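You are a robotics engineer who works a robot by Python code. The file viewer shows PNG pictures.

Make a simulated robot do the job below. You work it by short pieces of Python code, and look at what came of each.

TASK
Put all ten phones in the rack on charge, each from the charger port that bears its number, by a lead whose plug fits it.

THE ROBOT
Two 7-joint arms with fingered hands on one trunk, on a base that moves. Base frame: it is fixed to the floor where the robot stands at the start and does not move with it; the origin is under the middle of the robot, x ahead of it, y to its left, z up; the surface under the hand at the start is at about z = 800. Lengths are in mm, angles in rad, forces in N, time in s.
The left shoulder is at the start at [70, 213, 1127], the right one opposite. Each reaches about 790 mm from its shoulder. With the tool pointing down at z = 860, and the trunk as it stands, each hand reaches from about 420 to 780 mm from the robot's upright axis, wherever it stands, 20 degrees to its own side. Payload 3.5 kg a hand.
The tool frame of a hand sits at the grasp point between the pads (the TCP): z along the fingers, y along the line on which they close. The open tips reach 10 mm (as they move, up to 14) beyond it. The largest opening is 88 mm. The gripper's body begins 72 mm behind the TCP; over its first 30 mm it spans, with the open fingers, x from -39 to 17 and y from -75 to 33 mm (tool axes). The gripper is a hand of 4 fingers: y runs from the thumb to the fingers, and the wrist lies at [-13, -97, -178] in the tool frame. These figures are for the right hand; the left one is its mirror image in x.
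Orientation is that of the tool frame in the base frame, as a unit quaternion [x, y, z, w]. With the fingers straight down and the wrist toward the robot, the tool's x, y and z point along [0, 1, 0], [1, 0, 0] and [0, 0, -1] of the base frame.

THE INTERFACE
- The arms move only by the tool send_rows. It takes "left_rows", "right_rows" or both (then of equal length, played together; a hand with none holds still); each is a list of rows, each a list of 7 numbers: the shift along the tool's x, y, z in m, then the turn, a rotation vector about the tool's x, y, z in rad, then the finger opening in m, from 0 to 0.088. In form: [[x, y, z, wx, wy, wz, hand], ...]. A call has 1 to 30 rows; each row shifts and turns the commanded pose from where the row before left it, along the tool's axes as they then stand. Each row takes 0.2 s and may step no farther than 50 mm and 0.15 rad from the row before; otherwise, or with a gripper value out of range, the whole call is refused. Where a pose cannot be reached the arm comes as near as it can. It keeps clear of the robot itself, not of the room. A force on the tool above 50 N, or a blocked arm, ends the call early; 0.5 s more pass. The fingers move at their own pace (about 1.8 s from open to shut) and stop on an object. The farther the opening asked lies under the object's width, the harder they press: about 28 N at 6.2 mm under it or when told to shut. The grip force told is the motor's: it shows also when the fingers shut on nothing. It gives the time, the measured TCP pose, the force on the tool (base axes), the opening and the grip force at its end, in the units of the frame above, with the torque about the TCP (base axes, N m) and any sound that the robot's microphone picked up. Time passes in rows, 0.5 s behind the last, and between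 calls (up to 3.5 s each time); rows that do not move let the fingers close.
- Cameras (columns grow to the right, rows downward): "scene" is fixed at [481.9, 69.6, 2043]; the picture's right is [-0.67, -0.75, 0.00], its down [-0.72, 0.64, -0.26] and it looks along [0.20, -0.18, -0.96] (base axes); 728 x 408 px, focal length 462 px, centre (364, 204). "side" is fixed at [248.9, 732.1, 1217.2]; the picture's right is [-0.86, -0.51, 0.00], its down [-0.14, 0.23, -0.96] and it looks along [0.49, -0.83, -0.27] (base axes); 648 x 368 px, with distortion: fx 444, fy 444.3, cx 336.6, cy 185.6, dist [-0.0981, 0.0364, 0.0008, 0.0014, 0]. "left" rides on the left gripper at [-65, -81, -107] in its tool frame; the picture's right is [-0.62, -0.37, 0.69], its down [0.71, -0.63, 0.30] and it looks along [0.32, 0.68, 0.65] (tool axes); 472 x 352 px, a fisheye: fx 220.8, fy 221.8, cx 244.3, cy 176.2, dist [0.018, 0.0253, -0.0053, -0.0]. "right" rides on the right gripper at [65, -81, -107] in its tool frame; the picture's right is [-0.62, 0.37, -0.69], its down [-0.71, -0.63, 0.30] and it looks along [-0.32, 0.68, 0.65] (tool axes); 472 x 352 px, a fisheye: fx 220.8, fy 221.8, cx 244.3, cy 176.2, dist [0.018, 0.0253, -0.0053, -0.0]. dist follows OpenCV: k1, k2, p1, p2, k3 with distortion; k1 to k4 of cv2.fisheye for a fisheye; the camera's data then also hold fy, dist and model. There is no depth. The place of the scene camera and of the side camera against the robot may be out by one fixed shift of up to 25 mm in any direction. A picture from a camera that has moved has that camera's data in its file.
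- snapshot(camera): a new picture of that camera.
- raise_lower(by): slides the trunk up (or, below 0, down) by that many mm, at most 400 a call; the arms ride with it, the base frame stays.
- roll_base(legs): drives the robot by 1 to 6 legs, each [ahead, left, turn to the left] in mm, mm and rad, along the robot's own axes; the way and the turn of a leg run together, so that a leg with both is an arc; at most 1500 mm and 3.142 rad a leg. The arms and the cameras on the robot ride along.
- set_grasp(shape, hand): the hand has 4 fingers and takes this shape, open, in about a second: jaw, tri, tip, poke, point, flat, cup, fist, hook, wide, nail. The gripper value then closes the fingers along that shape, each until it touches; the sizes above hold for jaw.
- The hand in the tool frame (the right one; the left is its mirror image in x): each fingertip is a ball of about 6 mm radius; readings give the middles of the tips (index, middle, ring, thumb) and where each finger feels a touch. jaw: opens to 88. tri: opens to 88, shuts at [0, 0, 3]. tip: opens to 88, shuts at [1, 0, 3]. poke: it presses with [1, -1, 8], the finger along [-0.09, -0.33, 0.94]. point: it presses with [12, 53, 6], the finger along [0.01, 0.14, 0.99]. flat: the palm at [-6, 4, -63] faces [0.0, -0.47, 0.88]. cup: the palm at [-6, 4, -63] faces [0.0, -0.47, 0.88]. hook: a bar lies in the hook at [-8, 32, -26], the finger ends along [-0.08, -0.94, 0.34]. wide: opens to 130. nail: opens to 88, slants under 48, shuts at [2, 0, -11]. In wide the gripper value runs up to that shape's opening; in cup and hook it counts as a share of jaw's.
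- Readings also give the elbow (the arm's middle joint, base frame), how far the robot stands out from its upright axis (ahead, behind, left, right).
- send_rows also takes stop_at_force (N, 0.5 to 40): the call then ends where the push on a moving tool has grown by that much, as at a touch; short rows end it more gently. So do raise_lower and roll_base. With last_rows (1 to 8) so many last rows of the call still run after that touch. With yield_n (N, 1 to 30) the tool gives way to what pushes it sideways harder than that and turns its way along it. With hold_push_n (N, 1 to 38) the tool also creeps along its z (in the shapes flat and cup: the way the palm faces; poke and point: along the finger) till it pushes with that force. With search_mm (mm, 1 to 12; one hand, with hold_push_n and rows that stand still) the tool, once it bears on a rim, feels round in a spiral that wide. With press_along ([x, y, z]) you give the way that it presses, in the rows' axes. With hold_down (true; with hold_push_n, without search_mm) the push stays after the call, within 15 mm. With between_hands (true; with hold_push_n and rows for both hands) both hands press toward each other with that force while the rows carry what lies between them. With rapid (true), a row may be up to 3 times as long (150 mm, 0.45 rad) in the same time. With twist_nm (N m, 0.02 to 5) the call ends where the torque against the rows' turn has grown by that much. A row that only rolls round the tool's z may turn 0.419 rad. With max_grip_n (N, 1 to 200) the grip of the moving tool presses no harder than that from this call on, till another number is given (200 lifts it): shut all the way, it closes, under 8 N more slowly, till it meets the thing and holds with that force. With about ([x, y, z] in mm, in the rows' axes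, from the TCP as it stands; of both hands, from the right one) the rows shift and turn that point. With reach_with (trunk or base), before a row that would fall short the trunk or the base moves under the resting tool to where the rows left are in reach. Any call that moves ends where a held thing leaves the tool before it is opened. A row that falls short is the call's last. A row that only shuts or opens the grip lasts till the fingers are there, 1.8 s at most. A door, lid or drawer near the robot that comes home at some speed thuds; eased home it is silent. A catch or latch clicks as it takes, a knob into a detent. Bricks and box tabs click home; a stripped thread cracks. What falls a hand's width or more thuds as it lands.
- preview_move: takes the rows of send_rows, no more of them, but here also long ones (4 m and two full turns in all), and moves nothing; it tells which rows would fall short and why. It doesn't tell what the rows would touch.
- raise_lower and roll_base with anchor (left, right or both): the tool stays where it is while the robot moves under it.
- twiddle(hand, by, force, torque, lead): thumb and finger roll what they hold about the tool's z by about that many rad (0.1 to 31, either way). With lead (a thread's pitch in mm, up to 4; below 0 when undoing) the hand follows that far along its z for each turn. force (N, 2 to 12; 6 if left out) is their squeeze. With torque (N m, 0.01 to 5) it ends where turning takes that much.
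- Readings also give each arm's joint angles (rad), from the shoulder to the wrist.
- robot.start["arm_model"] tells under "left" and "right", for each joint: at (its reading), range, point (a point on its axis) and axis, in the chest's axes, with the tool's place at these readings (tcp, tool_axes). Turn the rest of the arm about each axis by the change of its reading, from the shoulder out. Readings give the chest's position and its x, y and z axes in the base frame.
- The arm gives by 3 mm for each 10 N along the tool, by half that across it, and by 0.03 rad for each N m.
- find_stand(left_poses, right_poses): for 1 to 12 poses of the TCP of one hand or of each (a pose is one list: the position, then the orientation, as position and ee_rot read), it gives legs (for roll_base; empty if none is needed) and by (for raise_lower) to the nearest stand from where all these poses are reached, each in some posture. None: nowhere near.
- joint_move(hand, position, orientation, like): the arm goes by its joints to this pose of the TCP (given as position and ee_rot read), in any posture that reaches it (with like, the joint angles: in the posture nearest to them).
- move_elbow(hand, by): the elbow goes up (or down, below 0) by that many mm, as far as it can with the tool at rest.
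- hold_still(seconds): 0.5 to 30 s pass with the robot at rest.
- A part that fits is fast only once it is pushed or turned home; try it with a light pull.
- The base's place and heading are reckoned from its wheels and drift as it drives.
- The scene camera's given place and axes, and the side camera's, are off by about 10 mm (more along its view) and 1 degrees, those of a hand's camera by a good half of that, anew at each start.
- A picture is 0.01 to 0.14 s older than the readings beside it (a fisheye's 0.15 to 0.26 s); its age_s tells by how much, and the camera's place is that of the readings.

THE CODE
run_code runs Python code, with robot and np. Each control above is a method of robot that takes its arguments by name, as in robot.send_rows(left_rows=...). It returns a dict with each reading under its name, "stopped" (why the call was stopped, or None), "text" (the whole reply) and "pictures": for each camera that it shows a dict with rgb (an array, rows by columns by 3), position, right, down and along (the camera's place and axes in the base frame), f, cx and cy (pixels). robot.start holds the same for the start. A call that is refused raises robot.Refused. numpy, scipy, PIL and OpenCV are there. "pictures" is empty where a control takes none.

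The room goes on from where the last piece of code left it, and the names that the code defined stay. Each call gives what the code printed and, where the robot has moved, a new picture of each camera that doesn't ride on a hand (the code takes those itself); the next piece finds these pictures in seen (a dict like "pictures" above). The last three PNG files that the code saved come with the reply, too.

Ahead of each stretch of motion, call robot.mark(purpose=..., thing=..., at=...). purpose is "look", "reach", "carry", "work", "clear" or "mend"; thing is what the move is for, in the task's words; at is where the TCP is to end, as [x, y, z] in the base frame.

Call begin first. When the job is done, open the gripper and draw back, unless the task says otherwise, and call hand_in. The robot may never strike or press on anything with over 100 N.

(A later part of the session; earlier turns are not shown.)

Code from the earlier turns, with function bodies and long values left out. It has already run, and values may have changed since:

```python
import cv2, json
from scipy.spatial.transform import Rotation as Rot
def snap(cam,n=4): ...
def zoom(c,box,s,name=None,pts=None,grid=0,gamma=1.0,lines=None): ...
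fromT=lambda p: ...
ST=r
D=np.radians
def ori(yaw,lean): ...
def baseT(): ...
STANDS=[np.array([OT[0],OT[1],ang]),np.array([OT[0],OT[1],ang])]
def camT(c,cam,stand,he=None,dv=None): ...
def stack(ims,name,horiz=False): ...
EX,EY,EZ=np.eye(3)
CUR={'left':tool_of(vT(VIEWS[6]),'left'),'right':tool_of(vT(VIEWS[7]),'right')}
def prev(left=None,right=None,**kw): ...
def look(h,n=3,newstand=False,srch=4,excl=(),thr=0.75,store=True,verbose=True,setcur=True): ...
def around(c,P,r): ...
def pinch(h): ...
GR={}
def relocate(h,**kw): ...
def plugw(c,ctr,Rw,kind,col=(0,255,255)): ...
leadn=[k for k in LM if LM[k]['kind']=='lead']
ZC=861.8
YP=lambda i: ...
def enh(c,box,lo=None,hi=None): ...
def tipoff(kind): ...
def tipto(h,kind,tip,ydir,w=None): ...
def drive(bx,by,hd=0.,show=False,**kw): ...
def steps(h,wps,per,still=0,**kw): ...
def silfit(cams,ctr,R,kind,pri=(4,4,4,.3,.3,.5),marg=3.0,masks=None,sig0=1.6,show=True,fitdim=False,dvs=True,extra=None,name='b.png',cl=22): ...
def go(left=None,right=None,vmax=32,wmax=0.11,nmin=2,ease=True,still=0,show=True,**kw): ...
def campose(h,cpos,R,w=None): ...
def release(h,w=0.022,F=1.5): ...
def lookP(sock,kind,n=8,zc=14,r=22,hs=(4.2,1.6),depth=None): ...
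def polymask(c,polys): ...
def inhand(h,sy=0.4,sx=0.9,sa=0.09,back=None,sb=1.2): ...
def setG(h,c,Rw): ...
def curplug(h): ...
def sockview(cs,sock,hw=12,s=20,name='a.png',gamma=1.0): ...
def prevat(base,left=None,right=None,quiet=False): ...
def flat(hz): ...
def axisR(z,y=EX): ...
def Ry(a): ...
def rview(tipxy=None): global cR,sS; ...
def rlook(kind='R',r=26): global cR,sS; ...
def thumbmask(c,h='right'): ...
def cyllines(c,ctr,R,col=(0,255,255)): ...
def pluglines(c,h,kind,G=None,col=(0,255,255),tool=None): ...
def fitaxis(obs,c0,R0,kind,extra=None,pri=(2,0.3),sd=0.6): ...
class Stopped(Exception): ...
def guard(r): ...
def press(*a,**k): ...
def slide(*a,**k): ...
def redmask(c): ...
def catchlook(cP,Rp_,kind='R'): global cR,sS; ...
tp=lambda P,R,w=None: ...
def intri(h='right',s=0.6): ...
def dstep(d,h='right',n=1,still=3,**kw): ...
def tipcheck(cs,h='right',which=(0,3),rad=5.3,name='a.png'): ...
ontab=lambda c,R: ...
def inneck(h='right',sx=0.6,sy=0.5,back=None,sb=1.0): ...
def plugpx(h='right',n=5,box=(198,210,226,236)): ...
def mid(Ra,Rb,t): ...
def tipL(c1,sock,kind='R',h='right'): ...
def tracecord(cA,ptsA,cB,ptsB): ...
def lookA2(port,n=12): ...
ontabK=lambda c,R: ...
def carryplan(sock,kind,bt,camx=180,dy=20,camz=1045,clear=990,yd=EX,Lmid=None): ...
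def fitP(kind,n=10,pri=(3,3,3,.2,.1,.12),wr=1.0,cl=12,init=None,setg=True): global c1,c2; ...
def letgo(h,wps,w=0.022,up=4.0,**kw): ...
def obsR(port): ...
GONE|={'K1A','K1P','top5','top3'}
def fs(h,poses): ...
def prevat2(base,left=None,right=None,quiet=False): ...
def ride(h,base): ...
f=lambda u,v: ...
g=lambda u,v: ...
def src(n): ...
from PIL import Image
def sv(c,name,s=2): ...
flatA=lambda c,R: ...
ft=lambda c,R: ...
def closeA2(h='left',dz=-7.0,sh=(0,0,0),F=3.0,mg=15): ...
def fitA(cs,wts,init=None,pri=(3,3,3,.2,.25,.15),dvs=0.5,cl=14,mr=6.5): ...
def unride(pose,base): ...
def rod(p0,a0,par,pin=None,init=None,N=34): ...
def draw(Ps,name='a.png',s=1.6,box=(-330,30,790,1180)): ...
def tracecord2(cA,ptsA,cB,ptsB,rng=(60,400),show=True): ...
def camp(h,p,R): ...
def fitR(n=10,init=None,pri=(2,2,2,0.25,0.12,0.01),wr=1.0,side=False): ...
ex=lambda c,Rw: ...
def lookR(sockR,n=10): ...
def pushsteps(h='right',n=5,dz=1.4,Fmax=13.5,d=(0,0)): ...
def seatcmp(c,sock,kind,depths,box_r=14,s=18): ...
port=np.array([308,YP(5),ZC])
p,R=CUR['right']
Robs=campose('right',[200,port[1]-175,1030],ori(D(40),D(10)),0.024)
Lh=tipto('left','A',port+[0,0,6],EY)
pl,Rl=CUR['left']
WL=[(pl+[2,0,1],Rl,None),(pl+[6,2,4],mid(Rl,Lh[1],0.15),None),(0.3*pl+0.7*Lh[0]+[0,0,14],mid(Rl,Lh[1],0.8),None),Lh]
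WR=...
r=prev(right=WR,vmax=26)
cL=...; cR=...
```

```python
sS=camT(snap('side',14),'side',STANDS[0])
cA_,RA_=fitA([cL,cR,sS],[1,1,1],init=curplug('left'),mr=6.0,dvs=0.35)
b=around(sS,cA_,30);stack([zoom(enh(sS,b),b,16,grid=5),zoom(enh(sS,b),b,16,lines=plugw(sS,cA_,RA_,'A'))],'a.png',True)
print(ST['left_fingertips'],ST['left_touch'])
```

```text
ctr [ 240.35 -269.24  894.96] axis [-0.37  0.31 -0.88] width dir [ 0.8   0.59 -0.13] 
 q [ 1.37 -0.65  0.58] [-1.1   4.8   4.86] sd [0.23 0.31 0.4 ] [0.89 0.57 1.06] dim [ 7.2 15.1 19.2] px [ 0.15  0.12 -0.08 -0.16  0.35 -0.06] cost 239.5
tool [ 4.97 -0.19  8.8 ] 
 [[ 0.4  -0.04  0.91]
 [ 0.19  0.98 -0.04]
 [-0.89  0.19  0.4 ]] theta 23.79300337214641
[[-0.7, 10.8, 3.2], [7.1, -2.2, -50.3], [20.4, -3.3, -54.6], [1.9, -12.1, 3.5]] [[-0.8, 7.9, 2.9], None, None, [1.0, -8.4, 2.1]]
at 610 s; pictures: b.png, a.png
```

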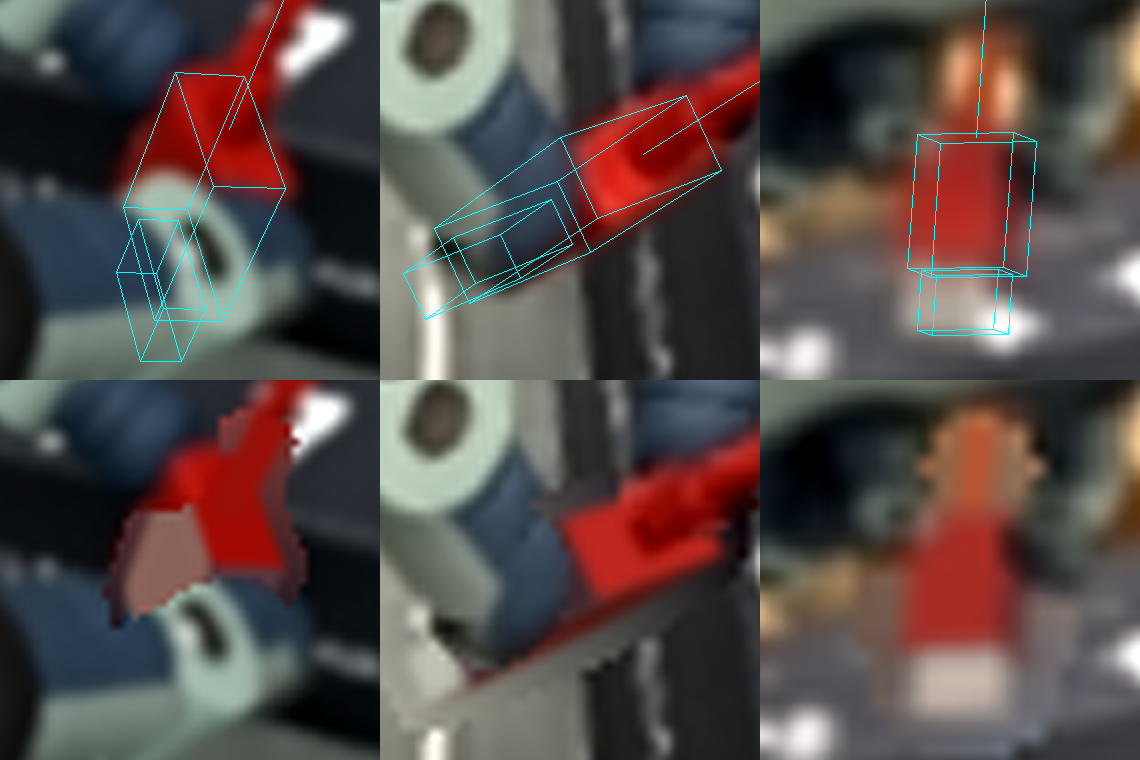

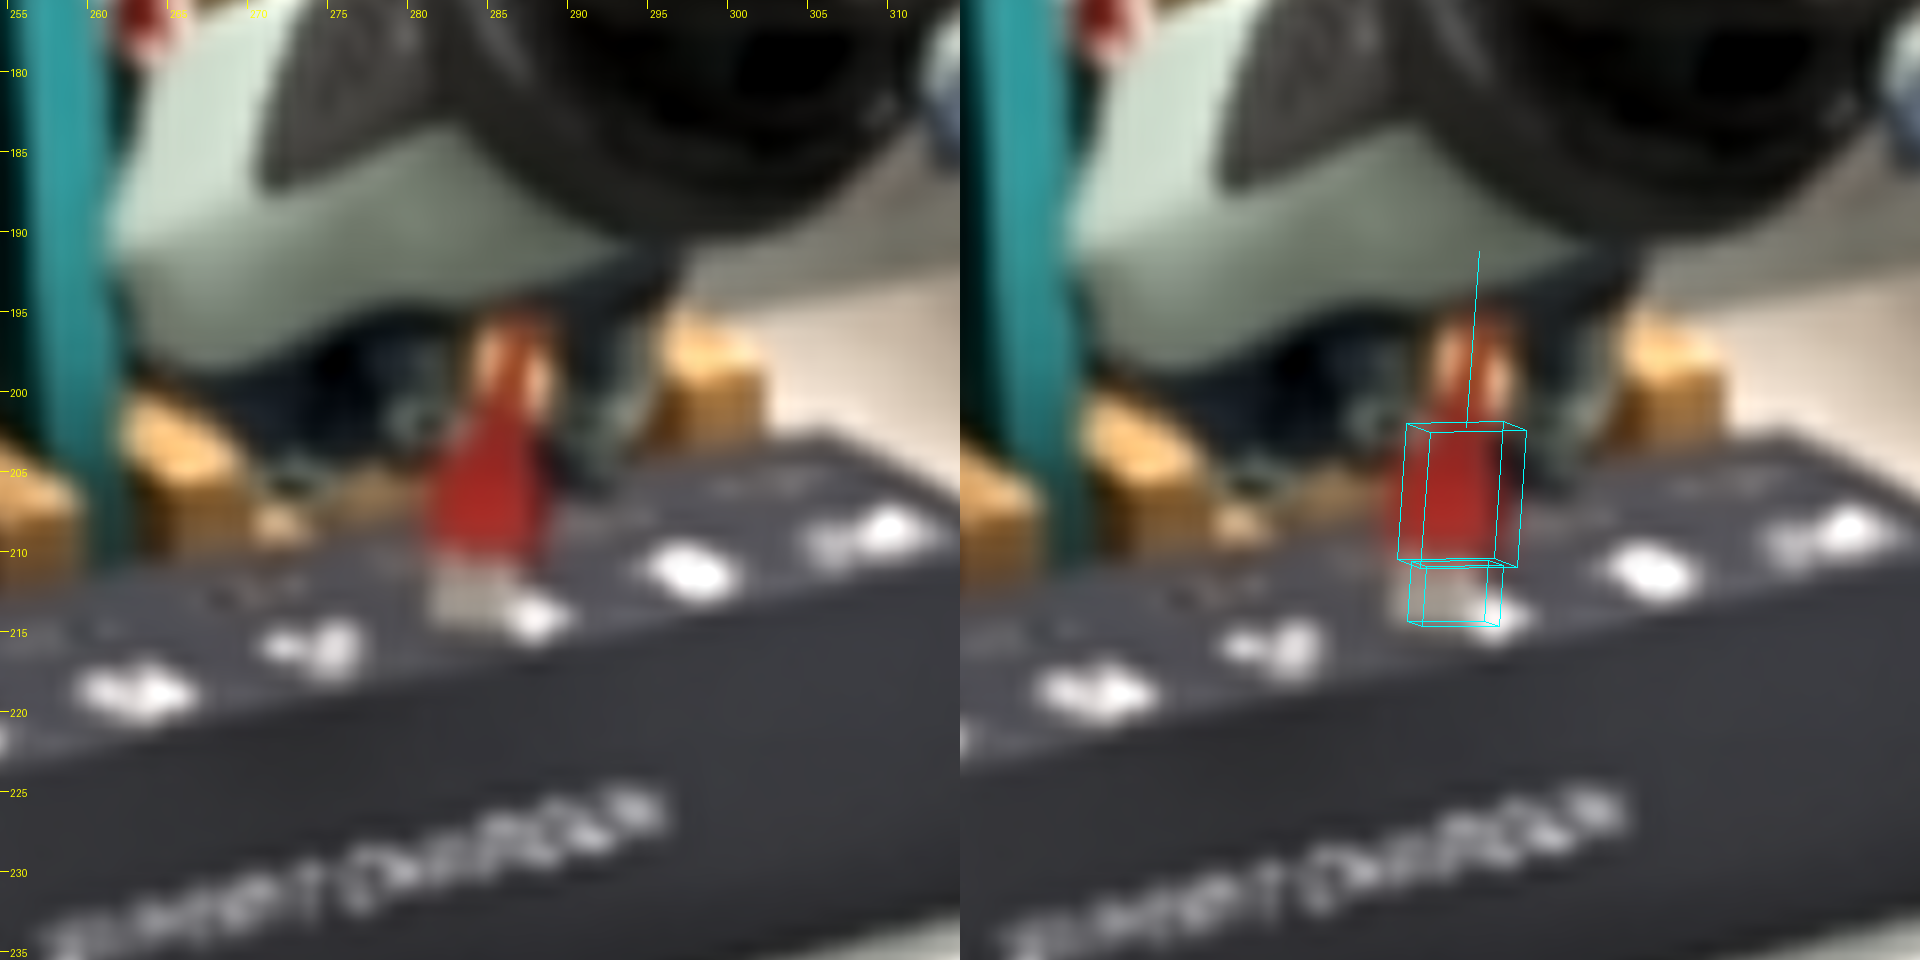

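```python
p,R=CUR['left'];Ga=R.T@RA_;Gm=mid(Ga,GR['left'][1],0.3);GR['left']=(0.7*(R.T@(cA_-p))+0.3*GR['left'][0],Gm);print(GR['left'])
Lh=tipto('left','A',port+[0,0,6],EY);pl,Rl=CUR['left']
WL=[(0.55*pl+0.45*Lh[0]+[0,-4,10],mid(Rl,Lh[1],0.55),None),(0.12*pl+0.88*Lh[0]+[0,-3,9],mid(Rl,Lh[1],0.93),None),Lh]
Robs=campose('right',[205,port[1]-185,1025],ori(D(42),D(10)),0.024)
r=prev(left=WL+[tipto('left','A',port-[0,0,12],EY)],right=[Robs],vmax=26)
if 'every row' in r['text']:
    guard(go(left=WL,right=[Robs],vmax=20,wmax=0.1,still=1))
    cL,cR=lookA2(port);sS=camT(snap('side',12),'side',STANDS[0])
    cA_,RA_=fitA([cL,cR,sS],[1,1,0.7],mr=6.0,dvs=0.35);print(cA_+tipoff('A')*RA_[:,2]-port)
```

```text
(array([ 4.63, -0.03,  9.1 ]), array([[ 0.43, -0.02,  0.9 ],
       [ 0.16,  0.99, -0.05],
       [-0.89,  0.17,  0.42]]))
12 ['every row is in reach']
t 612.6 stopped: None []
  left T [ 302.7 -203.8  894.7] F [ 0.4 -0.4  0.1] w 12.0 g 7.5 q [ 1.78 -0.4   0.38  1.31  1.45  0.19  2.29]  [[0.0, 7.8, 2.7], -, -, [1.5, -7.6, 2.9]]
  right T [ 291.7 -366.7  915.2] F [-0.   0.7  1.3] w 21.8 g 0.1 q [ 1.75  0.3   1.27  1.25  0.72 -0.19 -1.15] 
tip-port [-0.17 -2.06  7.19] axis [ 0.  0. -1.] F [ 0.4  -0.36  0.1 ]
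ctr [ 302.12 -203.63  885.44] axis [-0.2  -0.19 -0.96] width dir [ 0.32  0.91 -0.25] 
 q [ 5.69 -1.57  1.64] [12.98  9.58 20.01] sd [0.35 0.42 0.64] [2.07 0.87 0.99] dim [ 7.2 15.1 19.2] px [-0.23 -0.36  0.29  0.53 -0.09 -0.  ] cost 279.9
tool [ 8.57 -0.74  4.47] 
 [[ 0.28  0.07  0.96]
 [ 0.51  0.84 -0.21]
 [-0.81  0.55  0.2 ]] theta 11.386285802756461
[-9.51 -7.03  6.24]
at 613 s; pictures: scene, side, a.png, b.png
```

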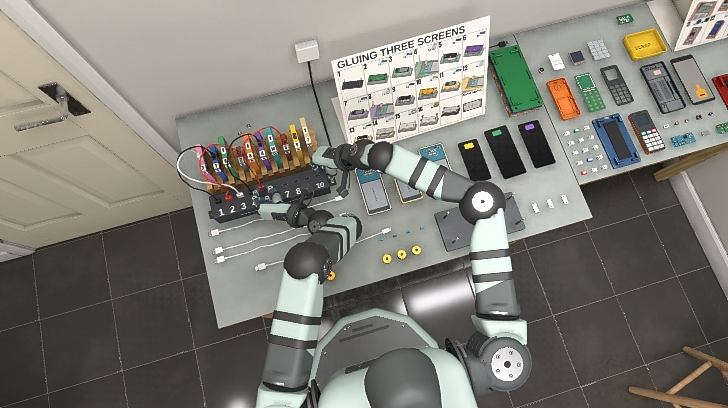

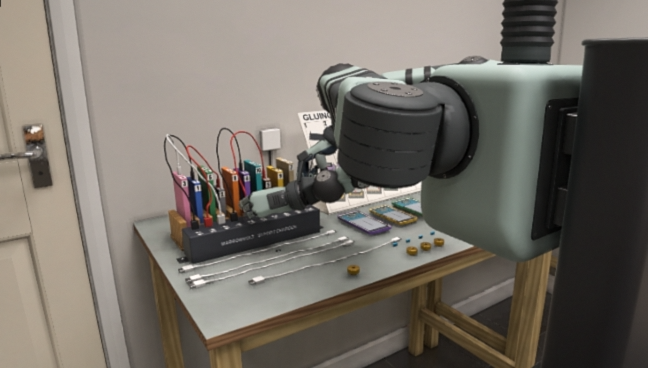

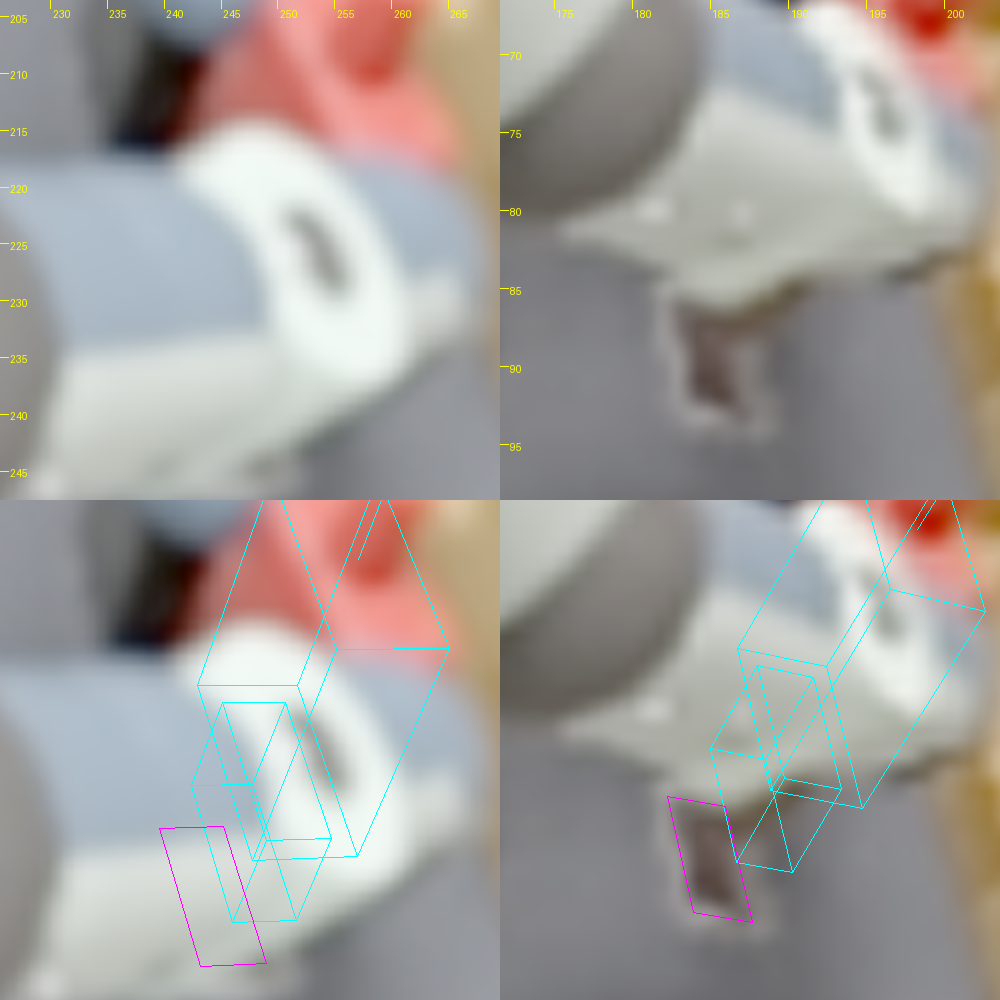

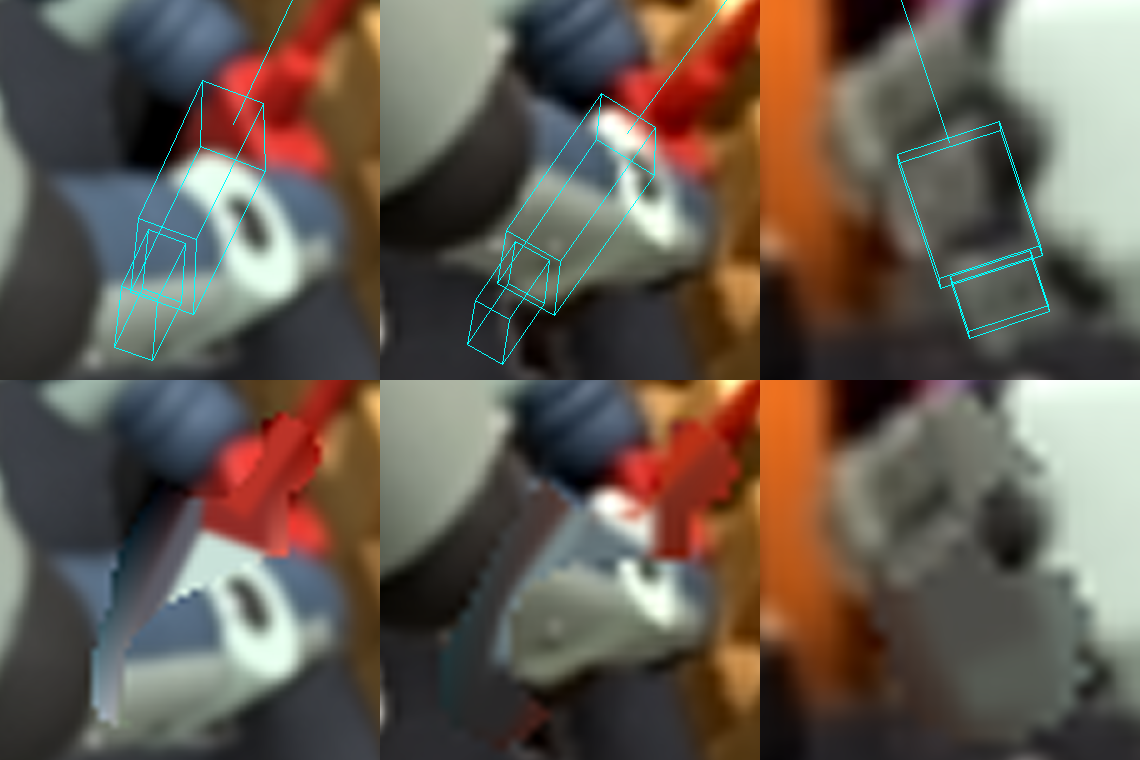

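```python
robot.mark(purpose='work',thing='red lead into port 5',at=fromT(tipto('left','A',port-[0,0,8.5],EY)[0]).tolist())
p,R=CUR['left']
guard(steps('left',[(p+[0.2,2.0,-4.5],R),(p+[0.2,2.0,-11],R)],[2,5],stop_at_force=2.5,still=1))
cL,cR=lookA2(port);print(ST['left_fingertips'],ST['left_touch'])
```

```text
t 614.6 stopped stopped in row 7 (left hand): the force  [] cmd [  0.2   2.  -11. ] read [ 0.67  2.46 -7.7 ] F [-0.13 -0.18  0.  ] g 11.0 left_touch: [[-2.3, 8.5, 2.4], -, -, [0.4, -7.8, 2.6]]
tip-port [ 0.46  1.38 -0.8 ] axis [ 0.  0. -1.] F [-0.13 -0.18  0.  ]
[[-3.3, 10.9, 2.9], [7.1, -2.2, -50.3], [20.4, -3.3, -54.6], [2.2, -12.3, 1.8]] [[-2.3, 8.5, 2.4], None, None, [0.4, -7.8, 2.6]]
at 615 s; pictures: scene, side, a.png
```

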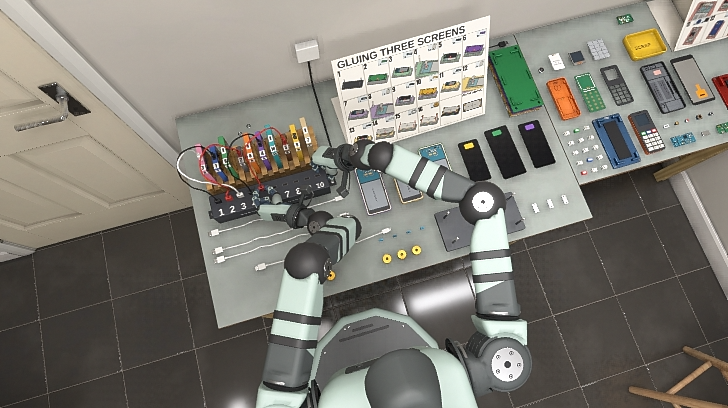

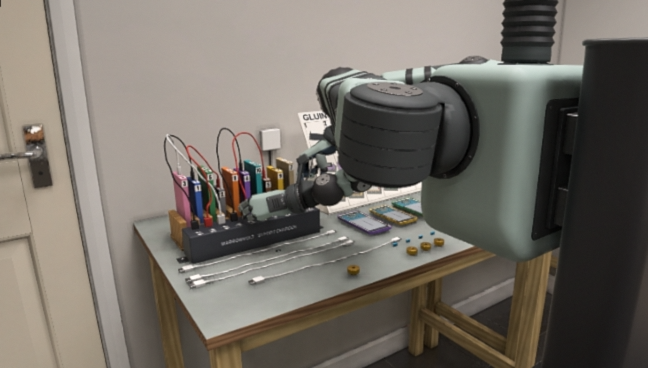

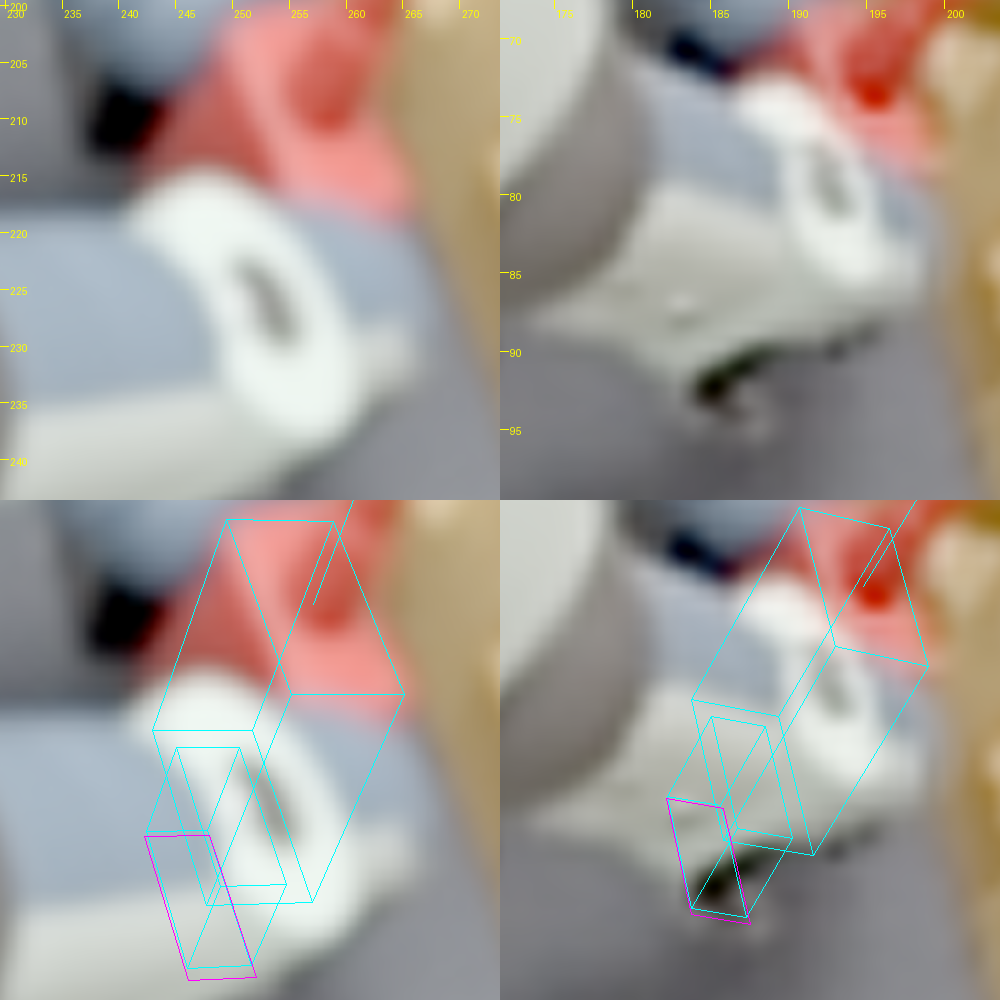

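```python
p,R=CUR['left']
guard(steps('left',[(p+[0.0,-2.3,0.3],R),(p+[0.0,-2.3,-5],R)],[2,4],stop_at_force=3,still=1))
cL,cR=lookA2(port);print(ST['left_fingertips'],ST['left_touch'])
```

```text
t 616.9 stopped stopped in row 6 (left hand): the force  [] cmd [ 0.  -2.3 -5. ] read [-0.66 -4.47  0.1 ] F [ 0.63 -1.25  1.8 ] g 11.9 left_touch: [[-1.0, 8.1, 2.5], -, -, [-0.1, -6.8, 1.6]]
tip-port [ 0.23 -1.48 -2.09] axis [ 0. -0. -1.] F [ 0.63 -1.25  1.8 ]
[[-1.3, 11.2, 2.4], [7.1, -2.2, -50.3], [20.4, -3.3, -54.6], [0.9, -11.3, 2.0]] [[-1.0, 8.1, 2.5], None, None, [-0.1, -6.8, 1.6]]
at 617 s; pictures: scene, side, a.png
```

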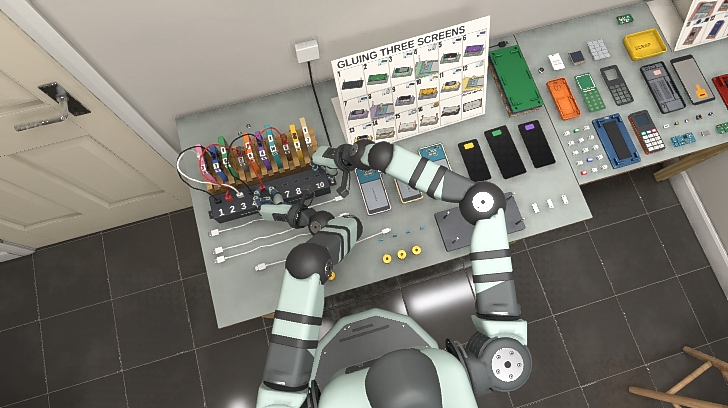

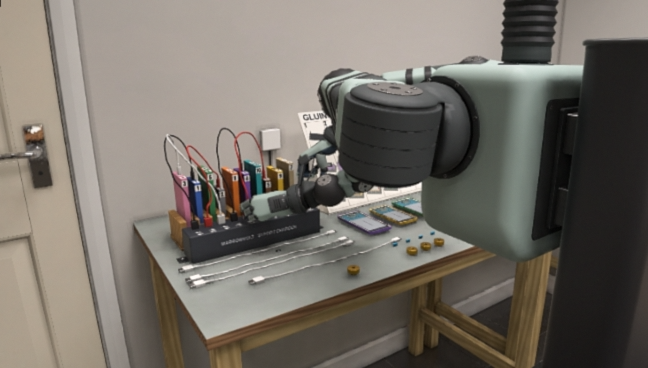

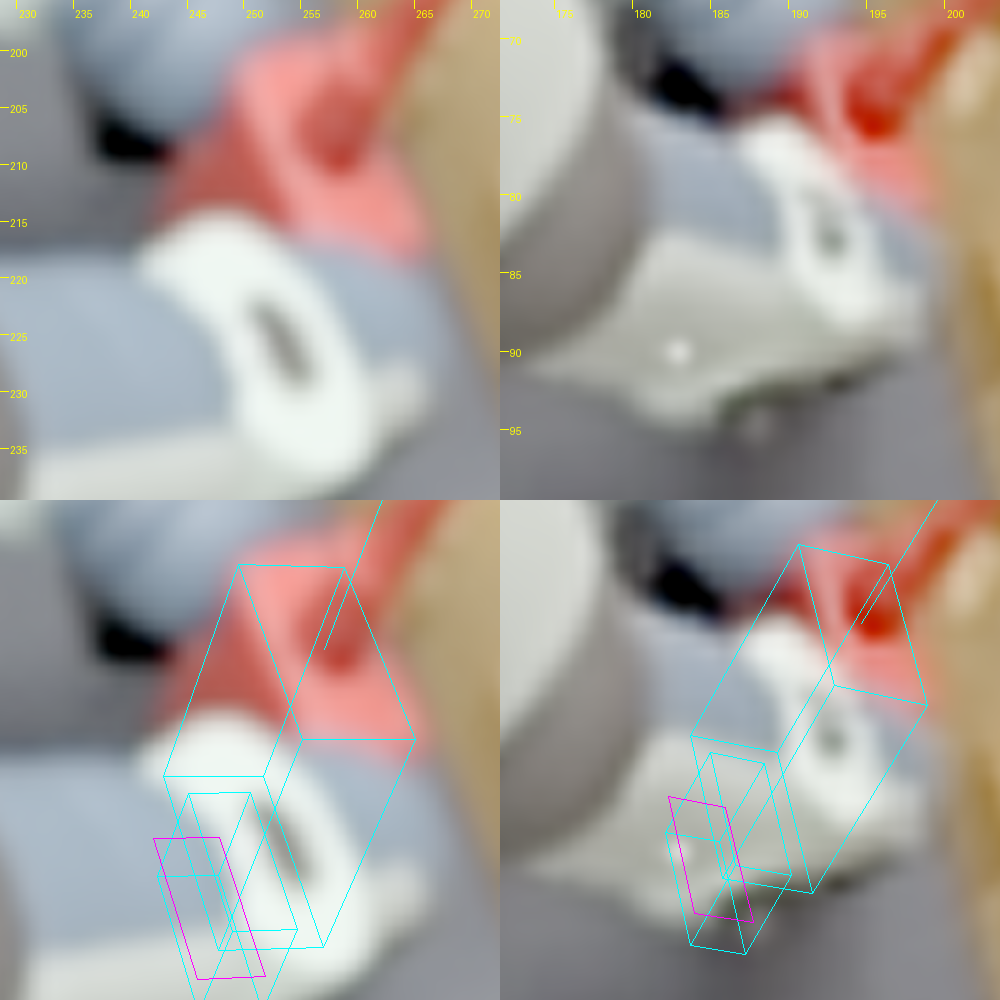

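```python
cL=look('left',14,excl=leadn,verbose=False,store=False);cR=look('right',14,excl=leadn,verbose=False,store=False)
def redch(c):
    a=np.asarray(c['rgb'],np.float32);o=dict(c);r=np.clip((a[...,0]-0.5*(a[...,1]+a[...,2]))/(a.sum(-1)+25)*1.5,0,1)*255;o['rgb']=np.dstack([r,r,r]);return o
cg,Rg=curplug('left');ims=[]
for c,b in((cL,(234,190,274,228)),(cR,(178,60,208,88))):
    s=500/(b[2]-b[0]);ims.append(stack([zoom(enh(c,b),b,s,grid=5,gamma=0.8),zoom(enh(c,b),b,s,lines=plugw(c,cg,Rg,'A'),gamma=0.8),zoom(redch(c),b,s,lines=plugw(c,cg,Rg,'A'))],None,True))
stack(ims,'a.png')
```

```text
at 617 s; pictures: a.png
```

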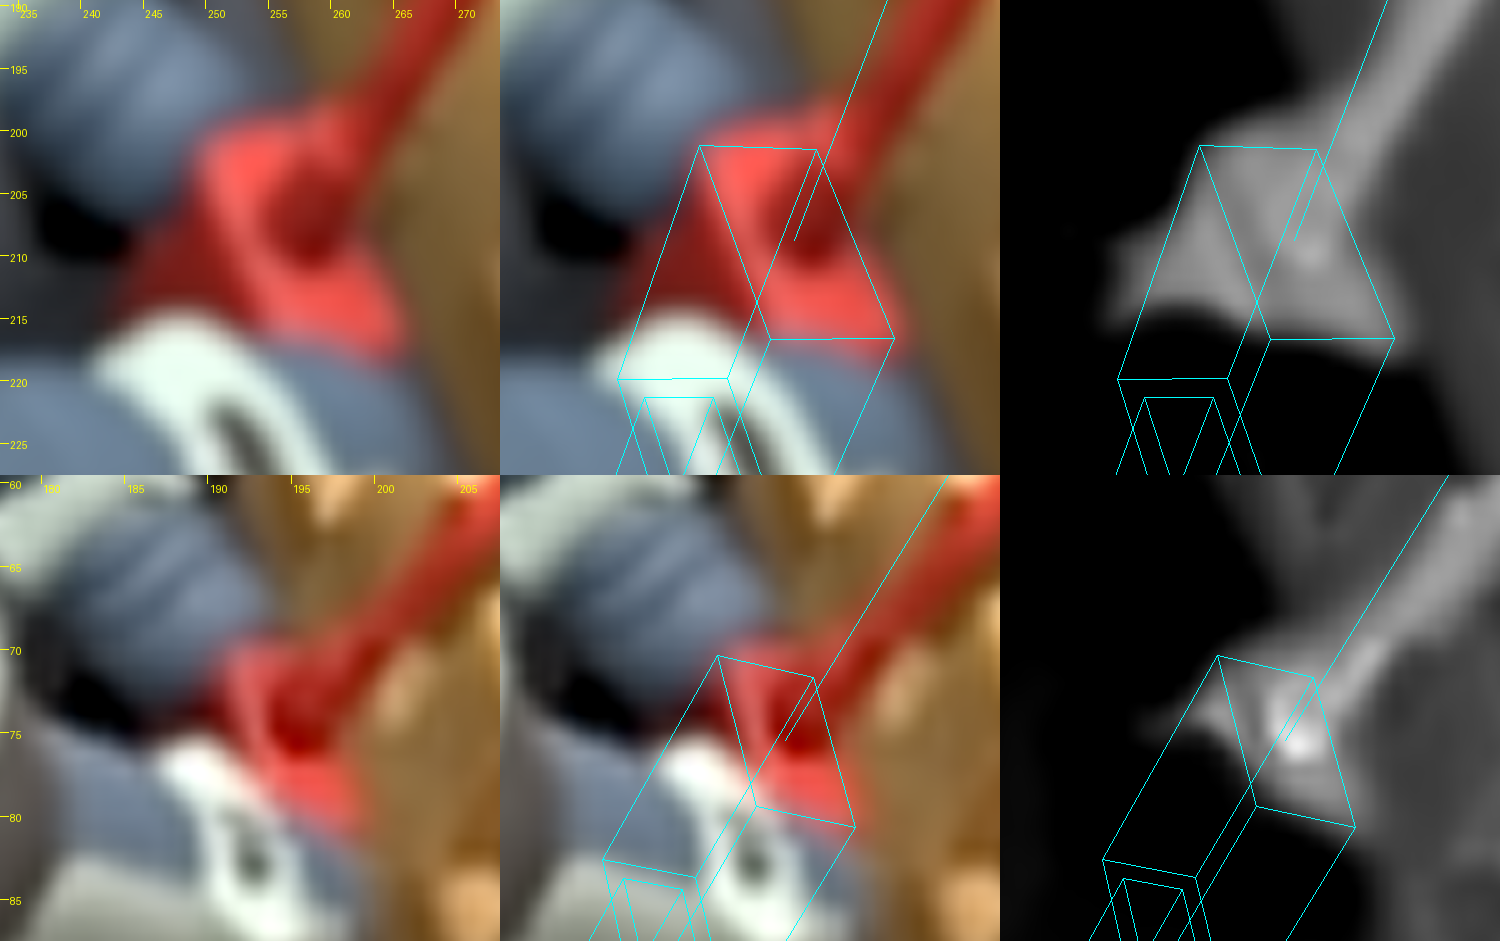

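```python
press('left',7,n=4,shift=(0.3,0.8,0),max_grip_n=28)
cL,cR=lookA2(port);print(ST['left_fingertips'],ST['left_touch'],ST['left_wrist_torque'])
```

```text
t 618.1 stopped: None []
  left T [ 304.6 -203.7  885.8] F [-0.6 -1.2  4.8] w 11.2 g 28.2 q [ 1.74 -0.41  0.36  1.27  1.44  0.2   2.29]  [[-1.2, 8.2, 2.1], -, -, [1.0, -8.3, 1.6]]
moved [ 1.87  2.06 -1.3 ] meanF [-0.61 -1.19  4.76] left_touch: [[-1.2, 8.2, 2.1], -, -, [1.0, -8.3, 1.6]]
tip-port [ 0.75 -0.62 -2.74] axis [ 0.01 -0.   -1.  ] F [-0.61 -1.19  4.76]
[[-1.1, 10.5, 1.6], [7.1, -2.2, -49.3], [20.4, -3.3, -54.6], [0.9, -11.7, 1.7]] [[-1.2, 8.2, 2.1], None, None, [1.0, -8.3, 1.6]] [-0.03, -0.03, 0.02]
at 618 s; pictures: scene, side, a.png
```

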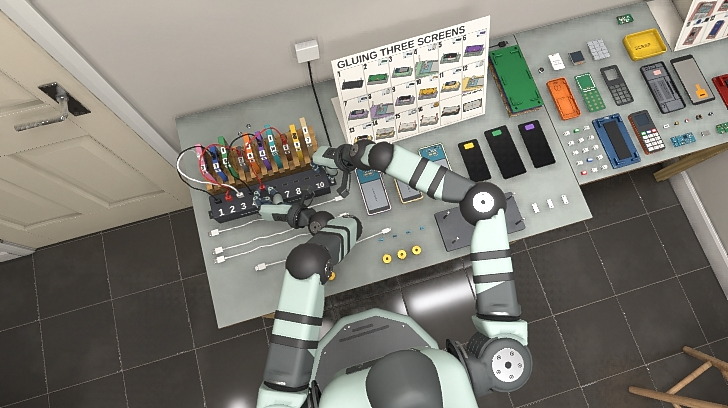

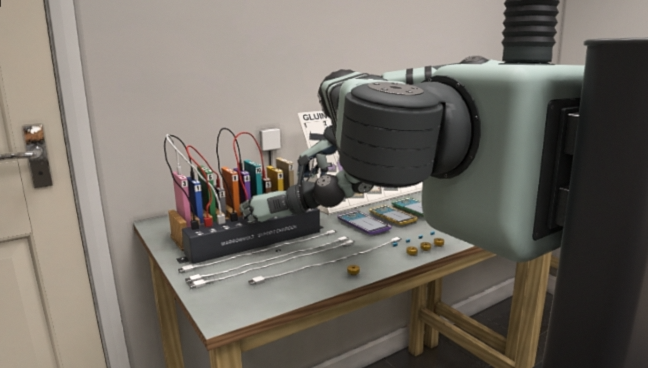

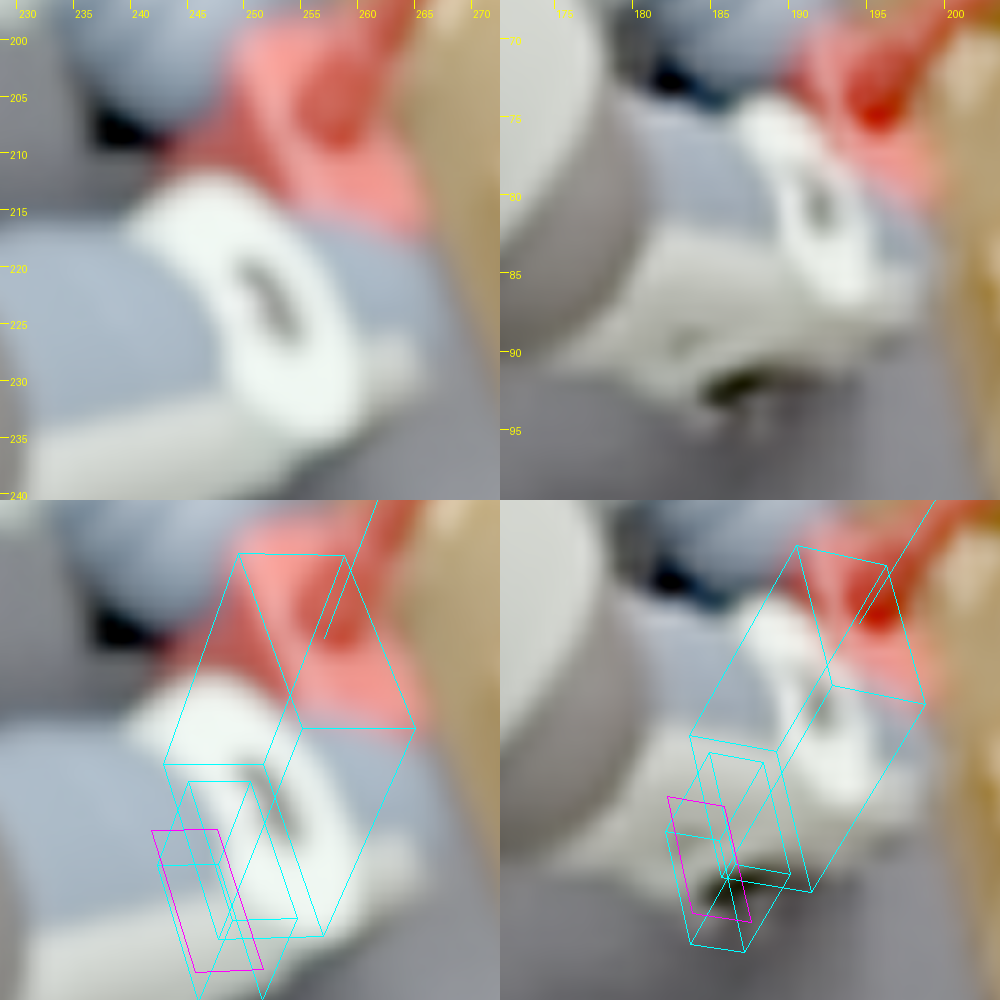

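```python
slide('left',3.5,[0,-2.5,0],n=4,still=3)
cL,cR=lookA2(port);print(ST['left_fingertips'],ST['left_touch'])
```

```text
t 619.7 stopped: None []
  left T [ 303.5 -206.8  885.6] F [-0.4 -0.6  3.4] w 10.6 g 28.5 q [ 1.74 -0.41  0.36  1.27  1.44  0.19  2.28]  [[-0.7, 8.1, 2.2], -, -, [0.4, -7.9, 1.5]]
moved [-1.11 -3.13 -0.2 ] meanF [-0.38 -0.55  3.36]
tip-port [ 1.32 -3.25 -2.66] axis [ 0.01 -0.   -1.  ] F [-0.38 -0.55  3.36]
[[-1.1, 10.5, 1.6], [7.1, -2.2, -49.3], [20.4, -3.3, -54.6], [2.1, -10.8, 1.7]] [[-0.7, 8.1, 2.2], None, None, [0.4, -7.9, 1.5]]
at 620 s; pictures: scene, side, a.png
```

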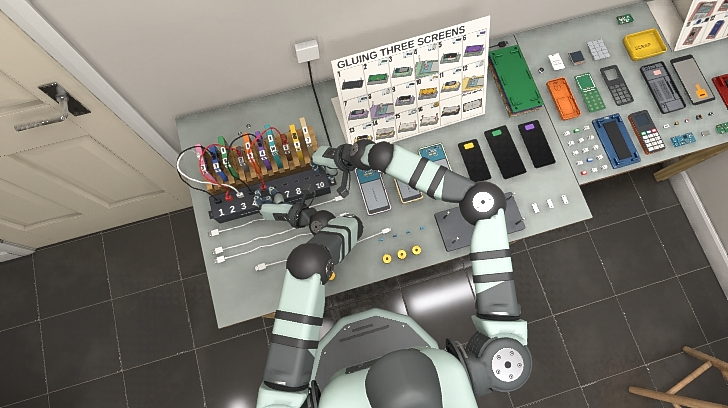

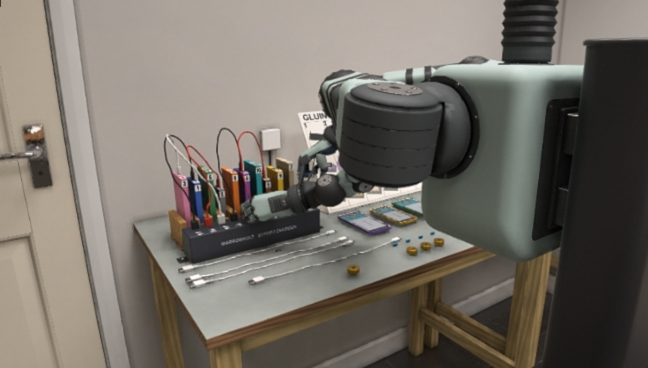

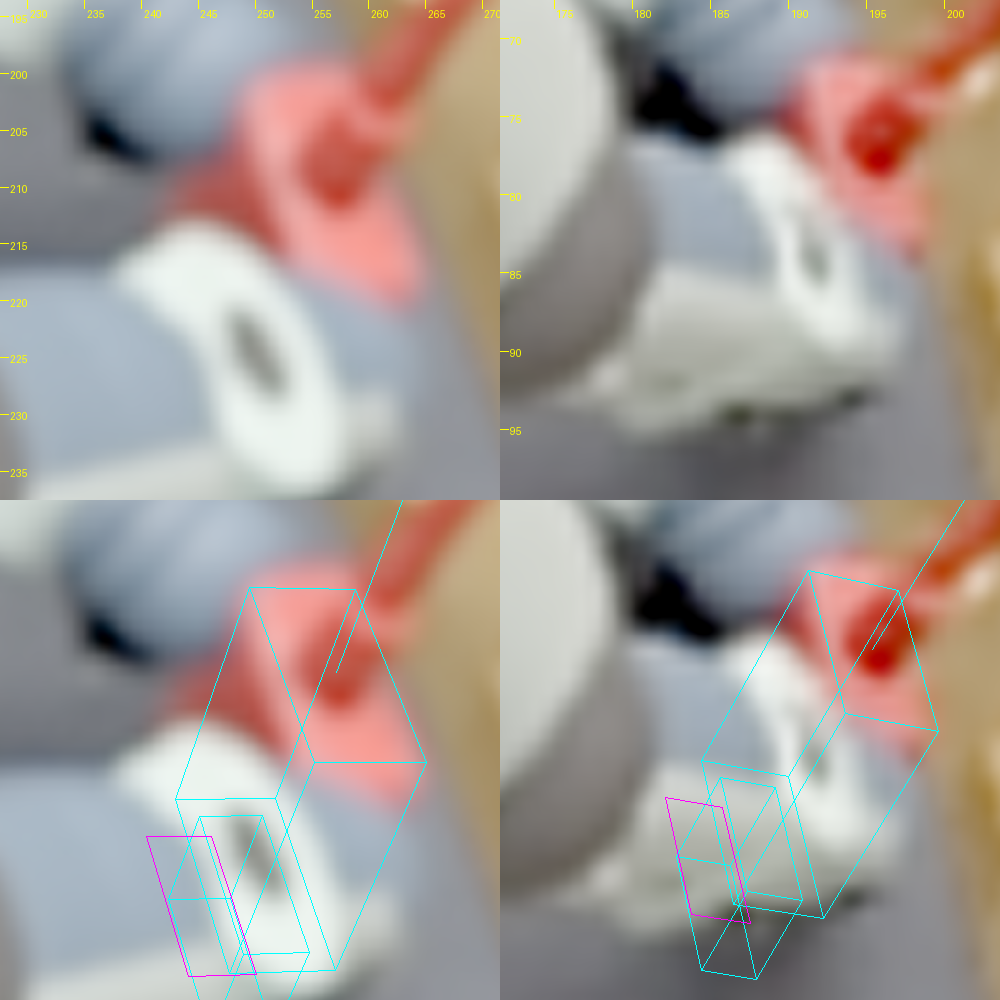

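```python
cL=look('left',16,excl=leadn,verbose=False,store=False);cR=look('right',16,excl=leadn,verbose=False,store=False)
def polymask(c,polys):
    m=np.zeros(c['rgb'].shape[:2],np.uint8)
    for p_ in polys: cv2.fillPoly(m,[np.round(np.array(p_)).astype(np.int32)],1)
    return m>0
mL=polymask(cL,[[(220,214),(238,213),(244,211),(250,213),(254,217),(259,220),(264,223),(270,232),(270,260),(220,260)],[(225,185),(249,185),(249,198),(247,207),(243,209),(225,209)]])
mR=polymask(cR,[[(165,75),(186,75),(190,76),(193,80),(196,83),(199,87),(200,105),(165,105)],[(170,55),(193,55),(193,69),(189,73),(188,76),(170,76)]])
cg,Rg=curplug('left')
out=[]
for a_ in (0,12,24):
    R0_=Rot.from_rotvec([D(a_),0,0]).as_matrix()@Rg;pc=pinch('left');c0_=pc+Rot.from_rotvec([D(a_),0,0]).apply(cg-pc)+[0,0,1]
    c_,R_=silfit([(cL,1.0),(cR,1.0)],c0_,R0_,'A',masks=[mL,mR],dvs=0.3,pri=(2,2,2,.3,.2,.2),cl=9,sig0=1.2,name='b.png' if a_==12 else 'x.png',show=(a_==12))
    print(a_,'tip-port',c_+tipoff('A')*R_[:,2]-port)
cg,Rg=c_,R_;ims=[]
for c,b in((cL,(234,190,274,228)),(cR,(178,62,208,90))):
    s=500/(b[2]-b[0]);ims.append(stack([zoom(enh(c,b),b,s,grid=5,gamma=0.8),zoom(enh(c,b),b,s,lines=plugw(c,cg,Rg,'A'),gamma=0.8)],None,True))
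stack(ims,'a.png')
```

```text
ctr [ 307.48 -202.98  879.47] axis [ 0.05  0.33 -0.94] width dir [-0.19  0.93  0.32] 
 q [ 1.75  0.24 -1.25] [-19.12  -4.43 -10.77] sd [0.78 1.25 0.97] [2.49 2.26 1.79] dim [ 7.2 15.1 19.2] px [ 0.    0.05  0.04 -0.04] cost 64.7
0 tip-port [0.42 3.04 0.62]
ctr [ 307.73 -201.45  879.18] axis [ 0.02  0.44 -0.9 ] width dir [-0.26  0.87  0.42] 
 q [ 1.5   0.57 -0.41] [-14.2   -2.84 -14.76] sd [0.62 0.96 1.11] [2.36 1.33 1.58] dim [ 7.2 15.1 19.2] px [ 0.04  0.02 -0.03 -0.02] cost 58.6
12 tip-port [0.17 6.6  1.17]
ctr [ 308.07 -201.16  879.12] axis [ 0.05  0.46 -0.89] width dir [-0.25  0.87  0.43] 
 q [ 1.16 -0.47  0.07] [ -2.93  -2.78 -14.89] sd [0.62 0.79 1.25] [2.72 1.31 1.67] dim [ 7.2 15.1 19.2] px [ 0.04 -0.01 -0.04 -0.01] cost 57.6
24 tip-port [0.94 7.13 1.24]
at 620 s; pictures: b.png, a.png
```

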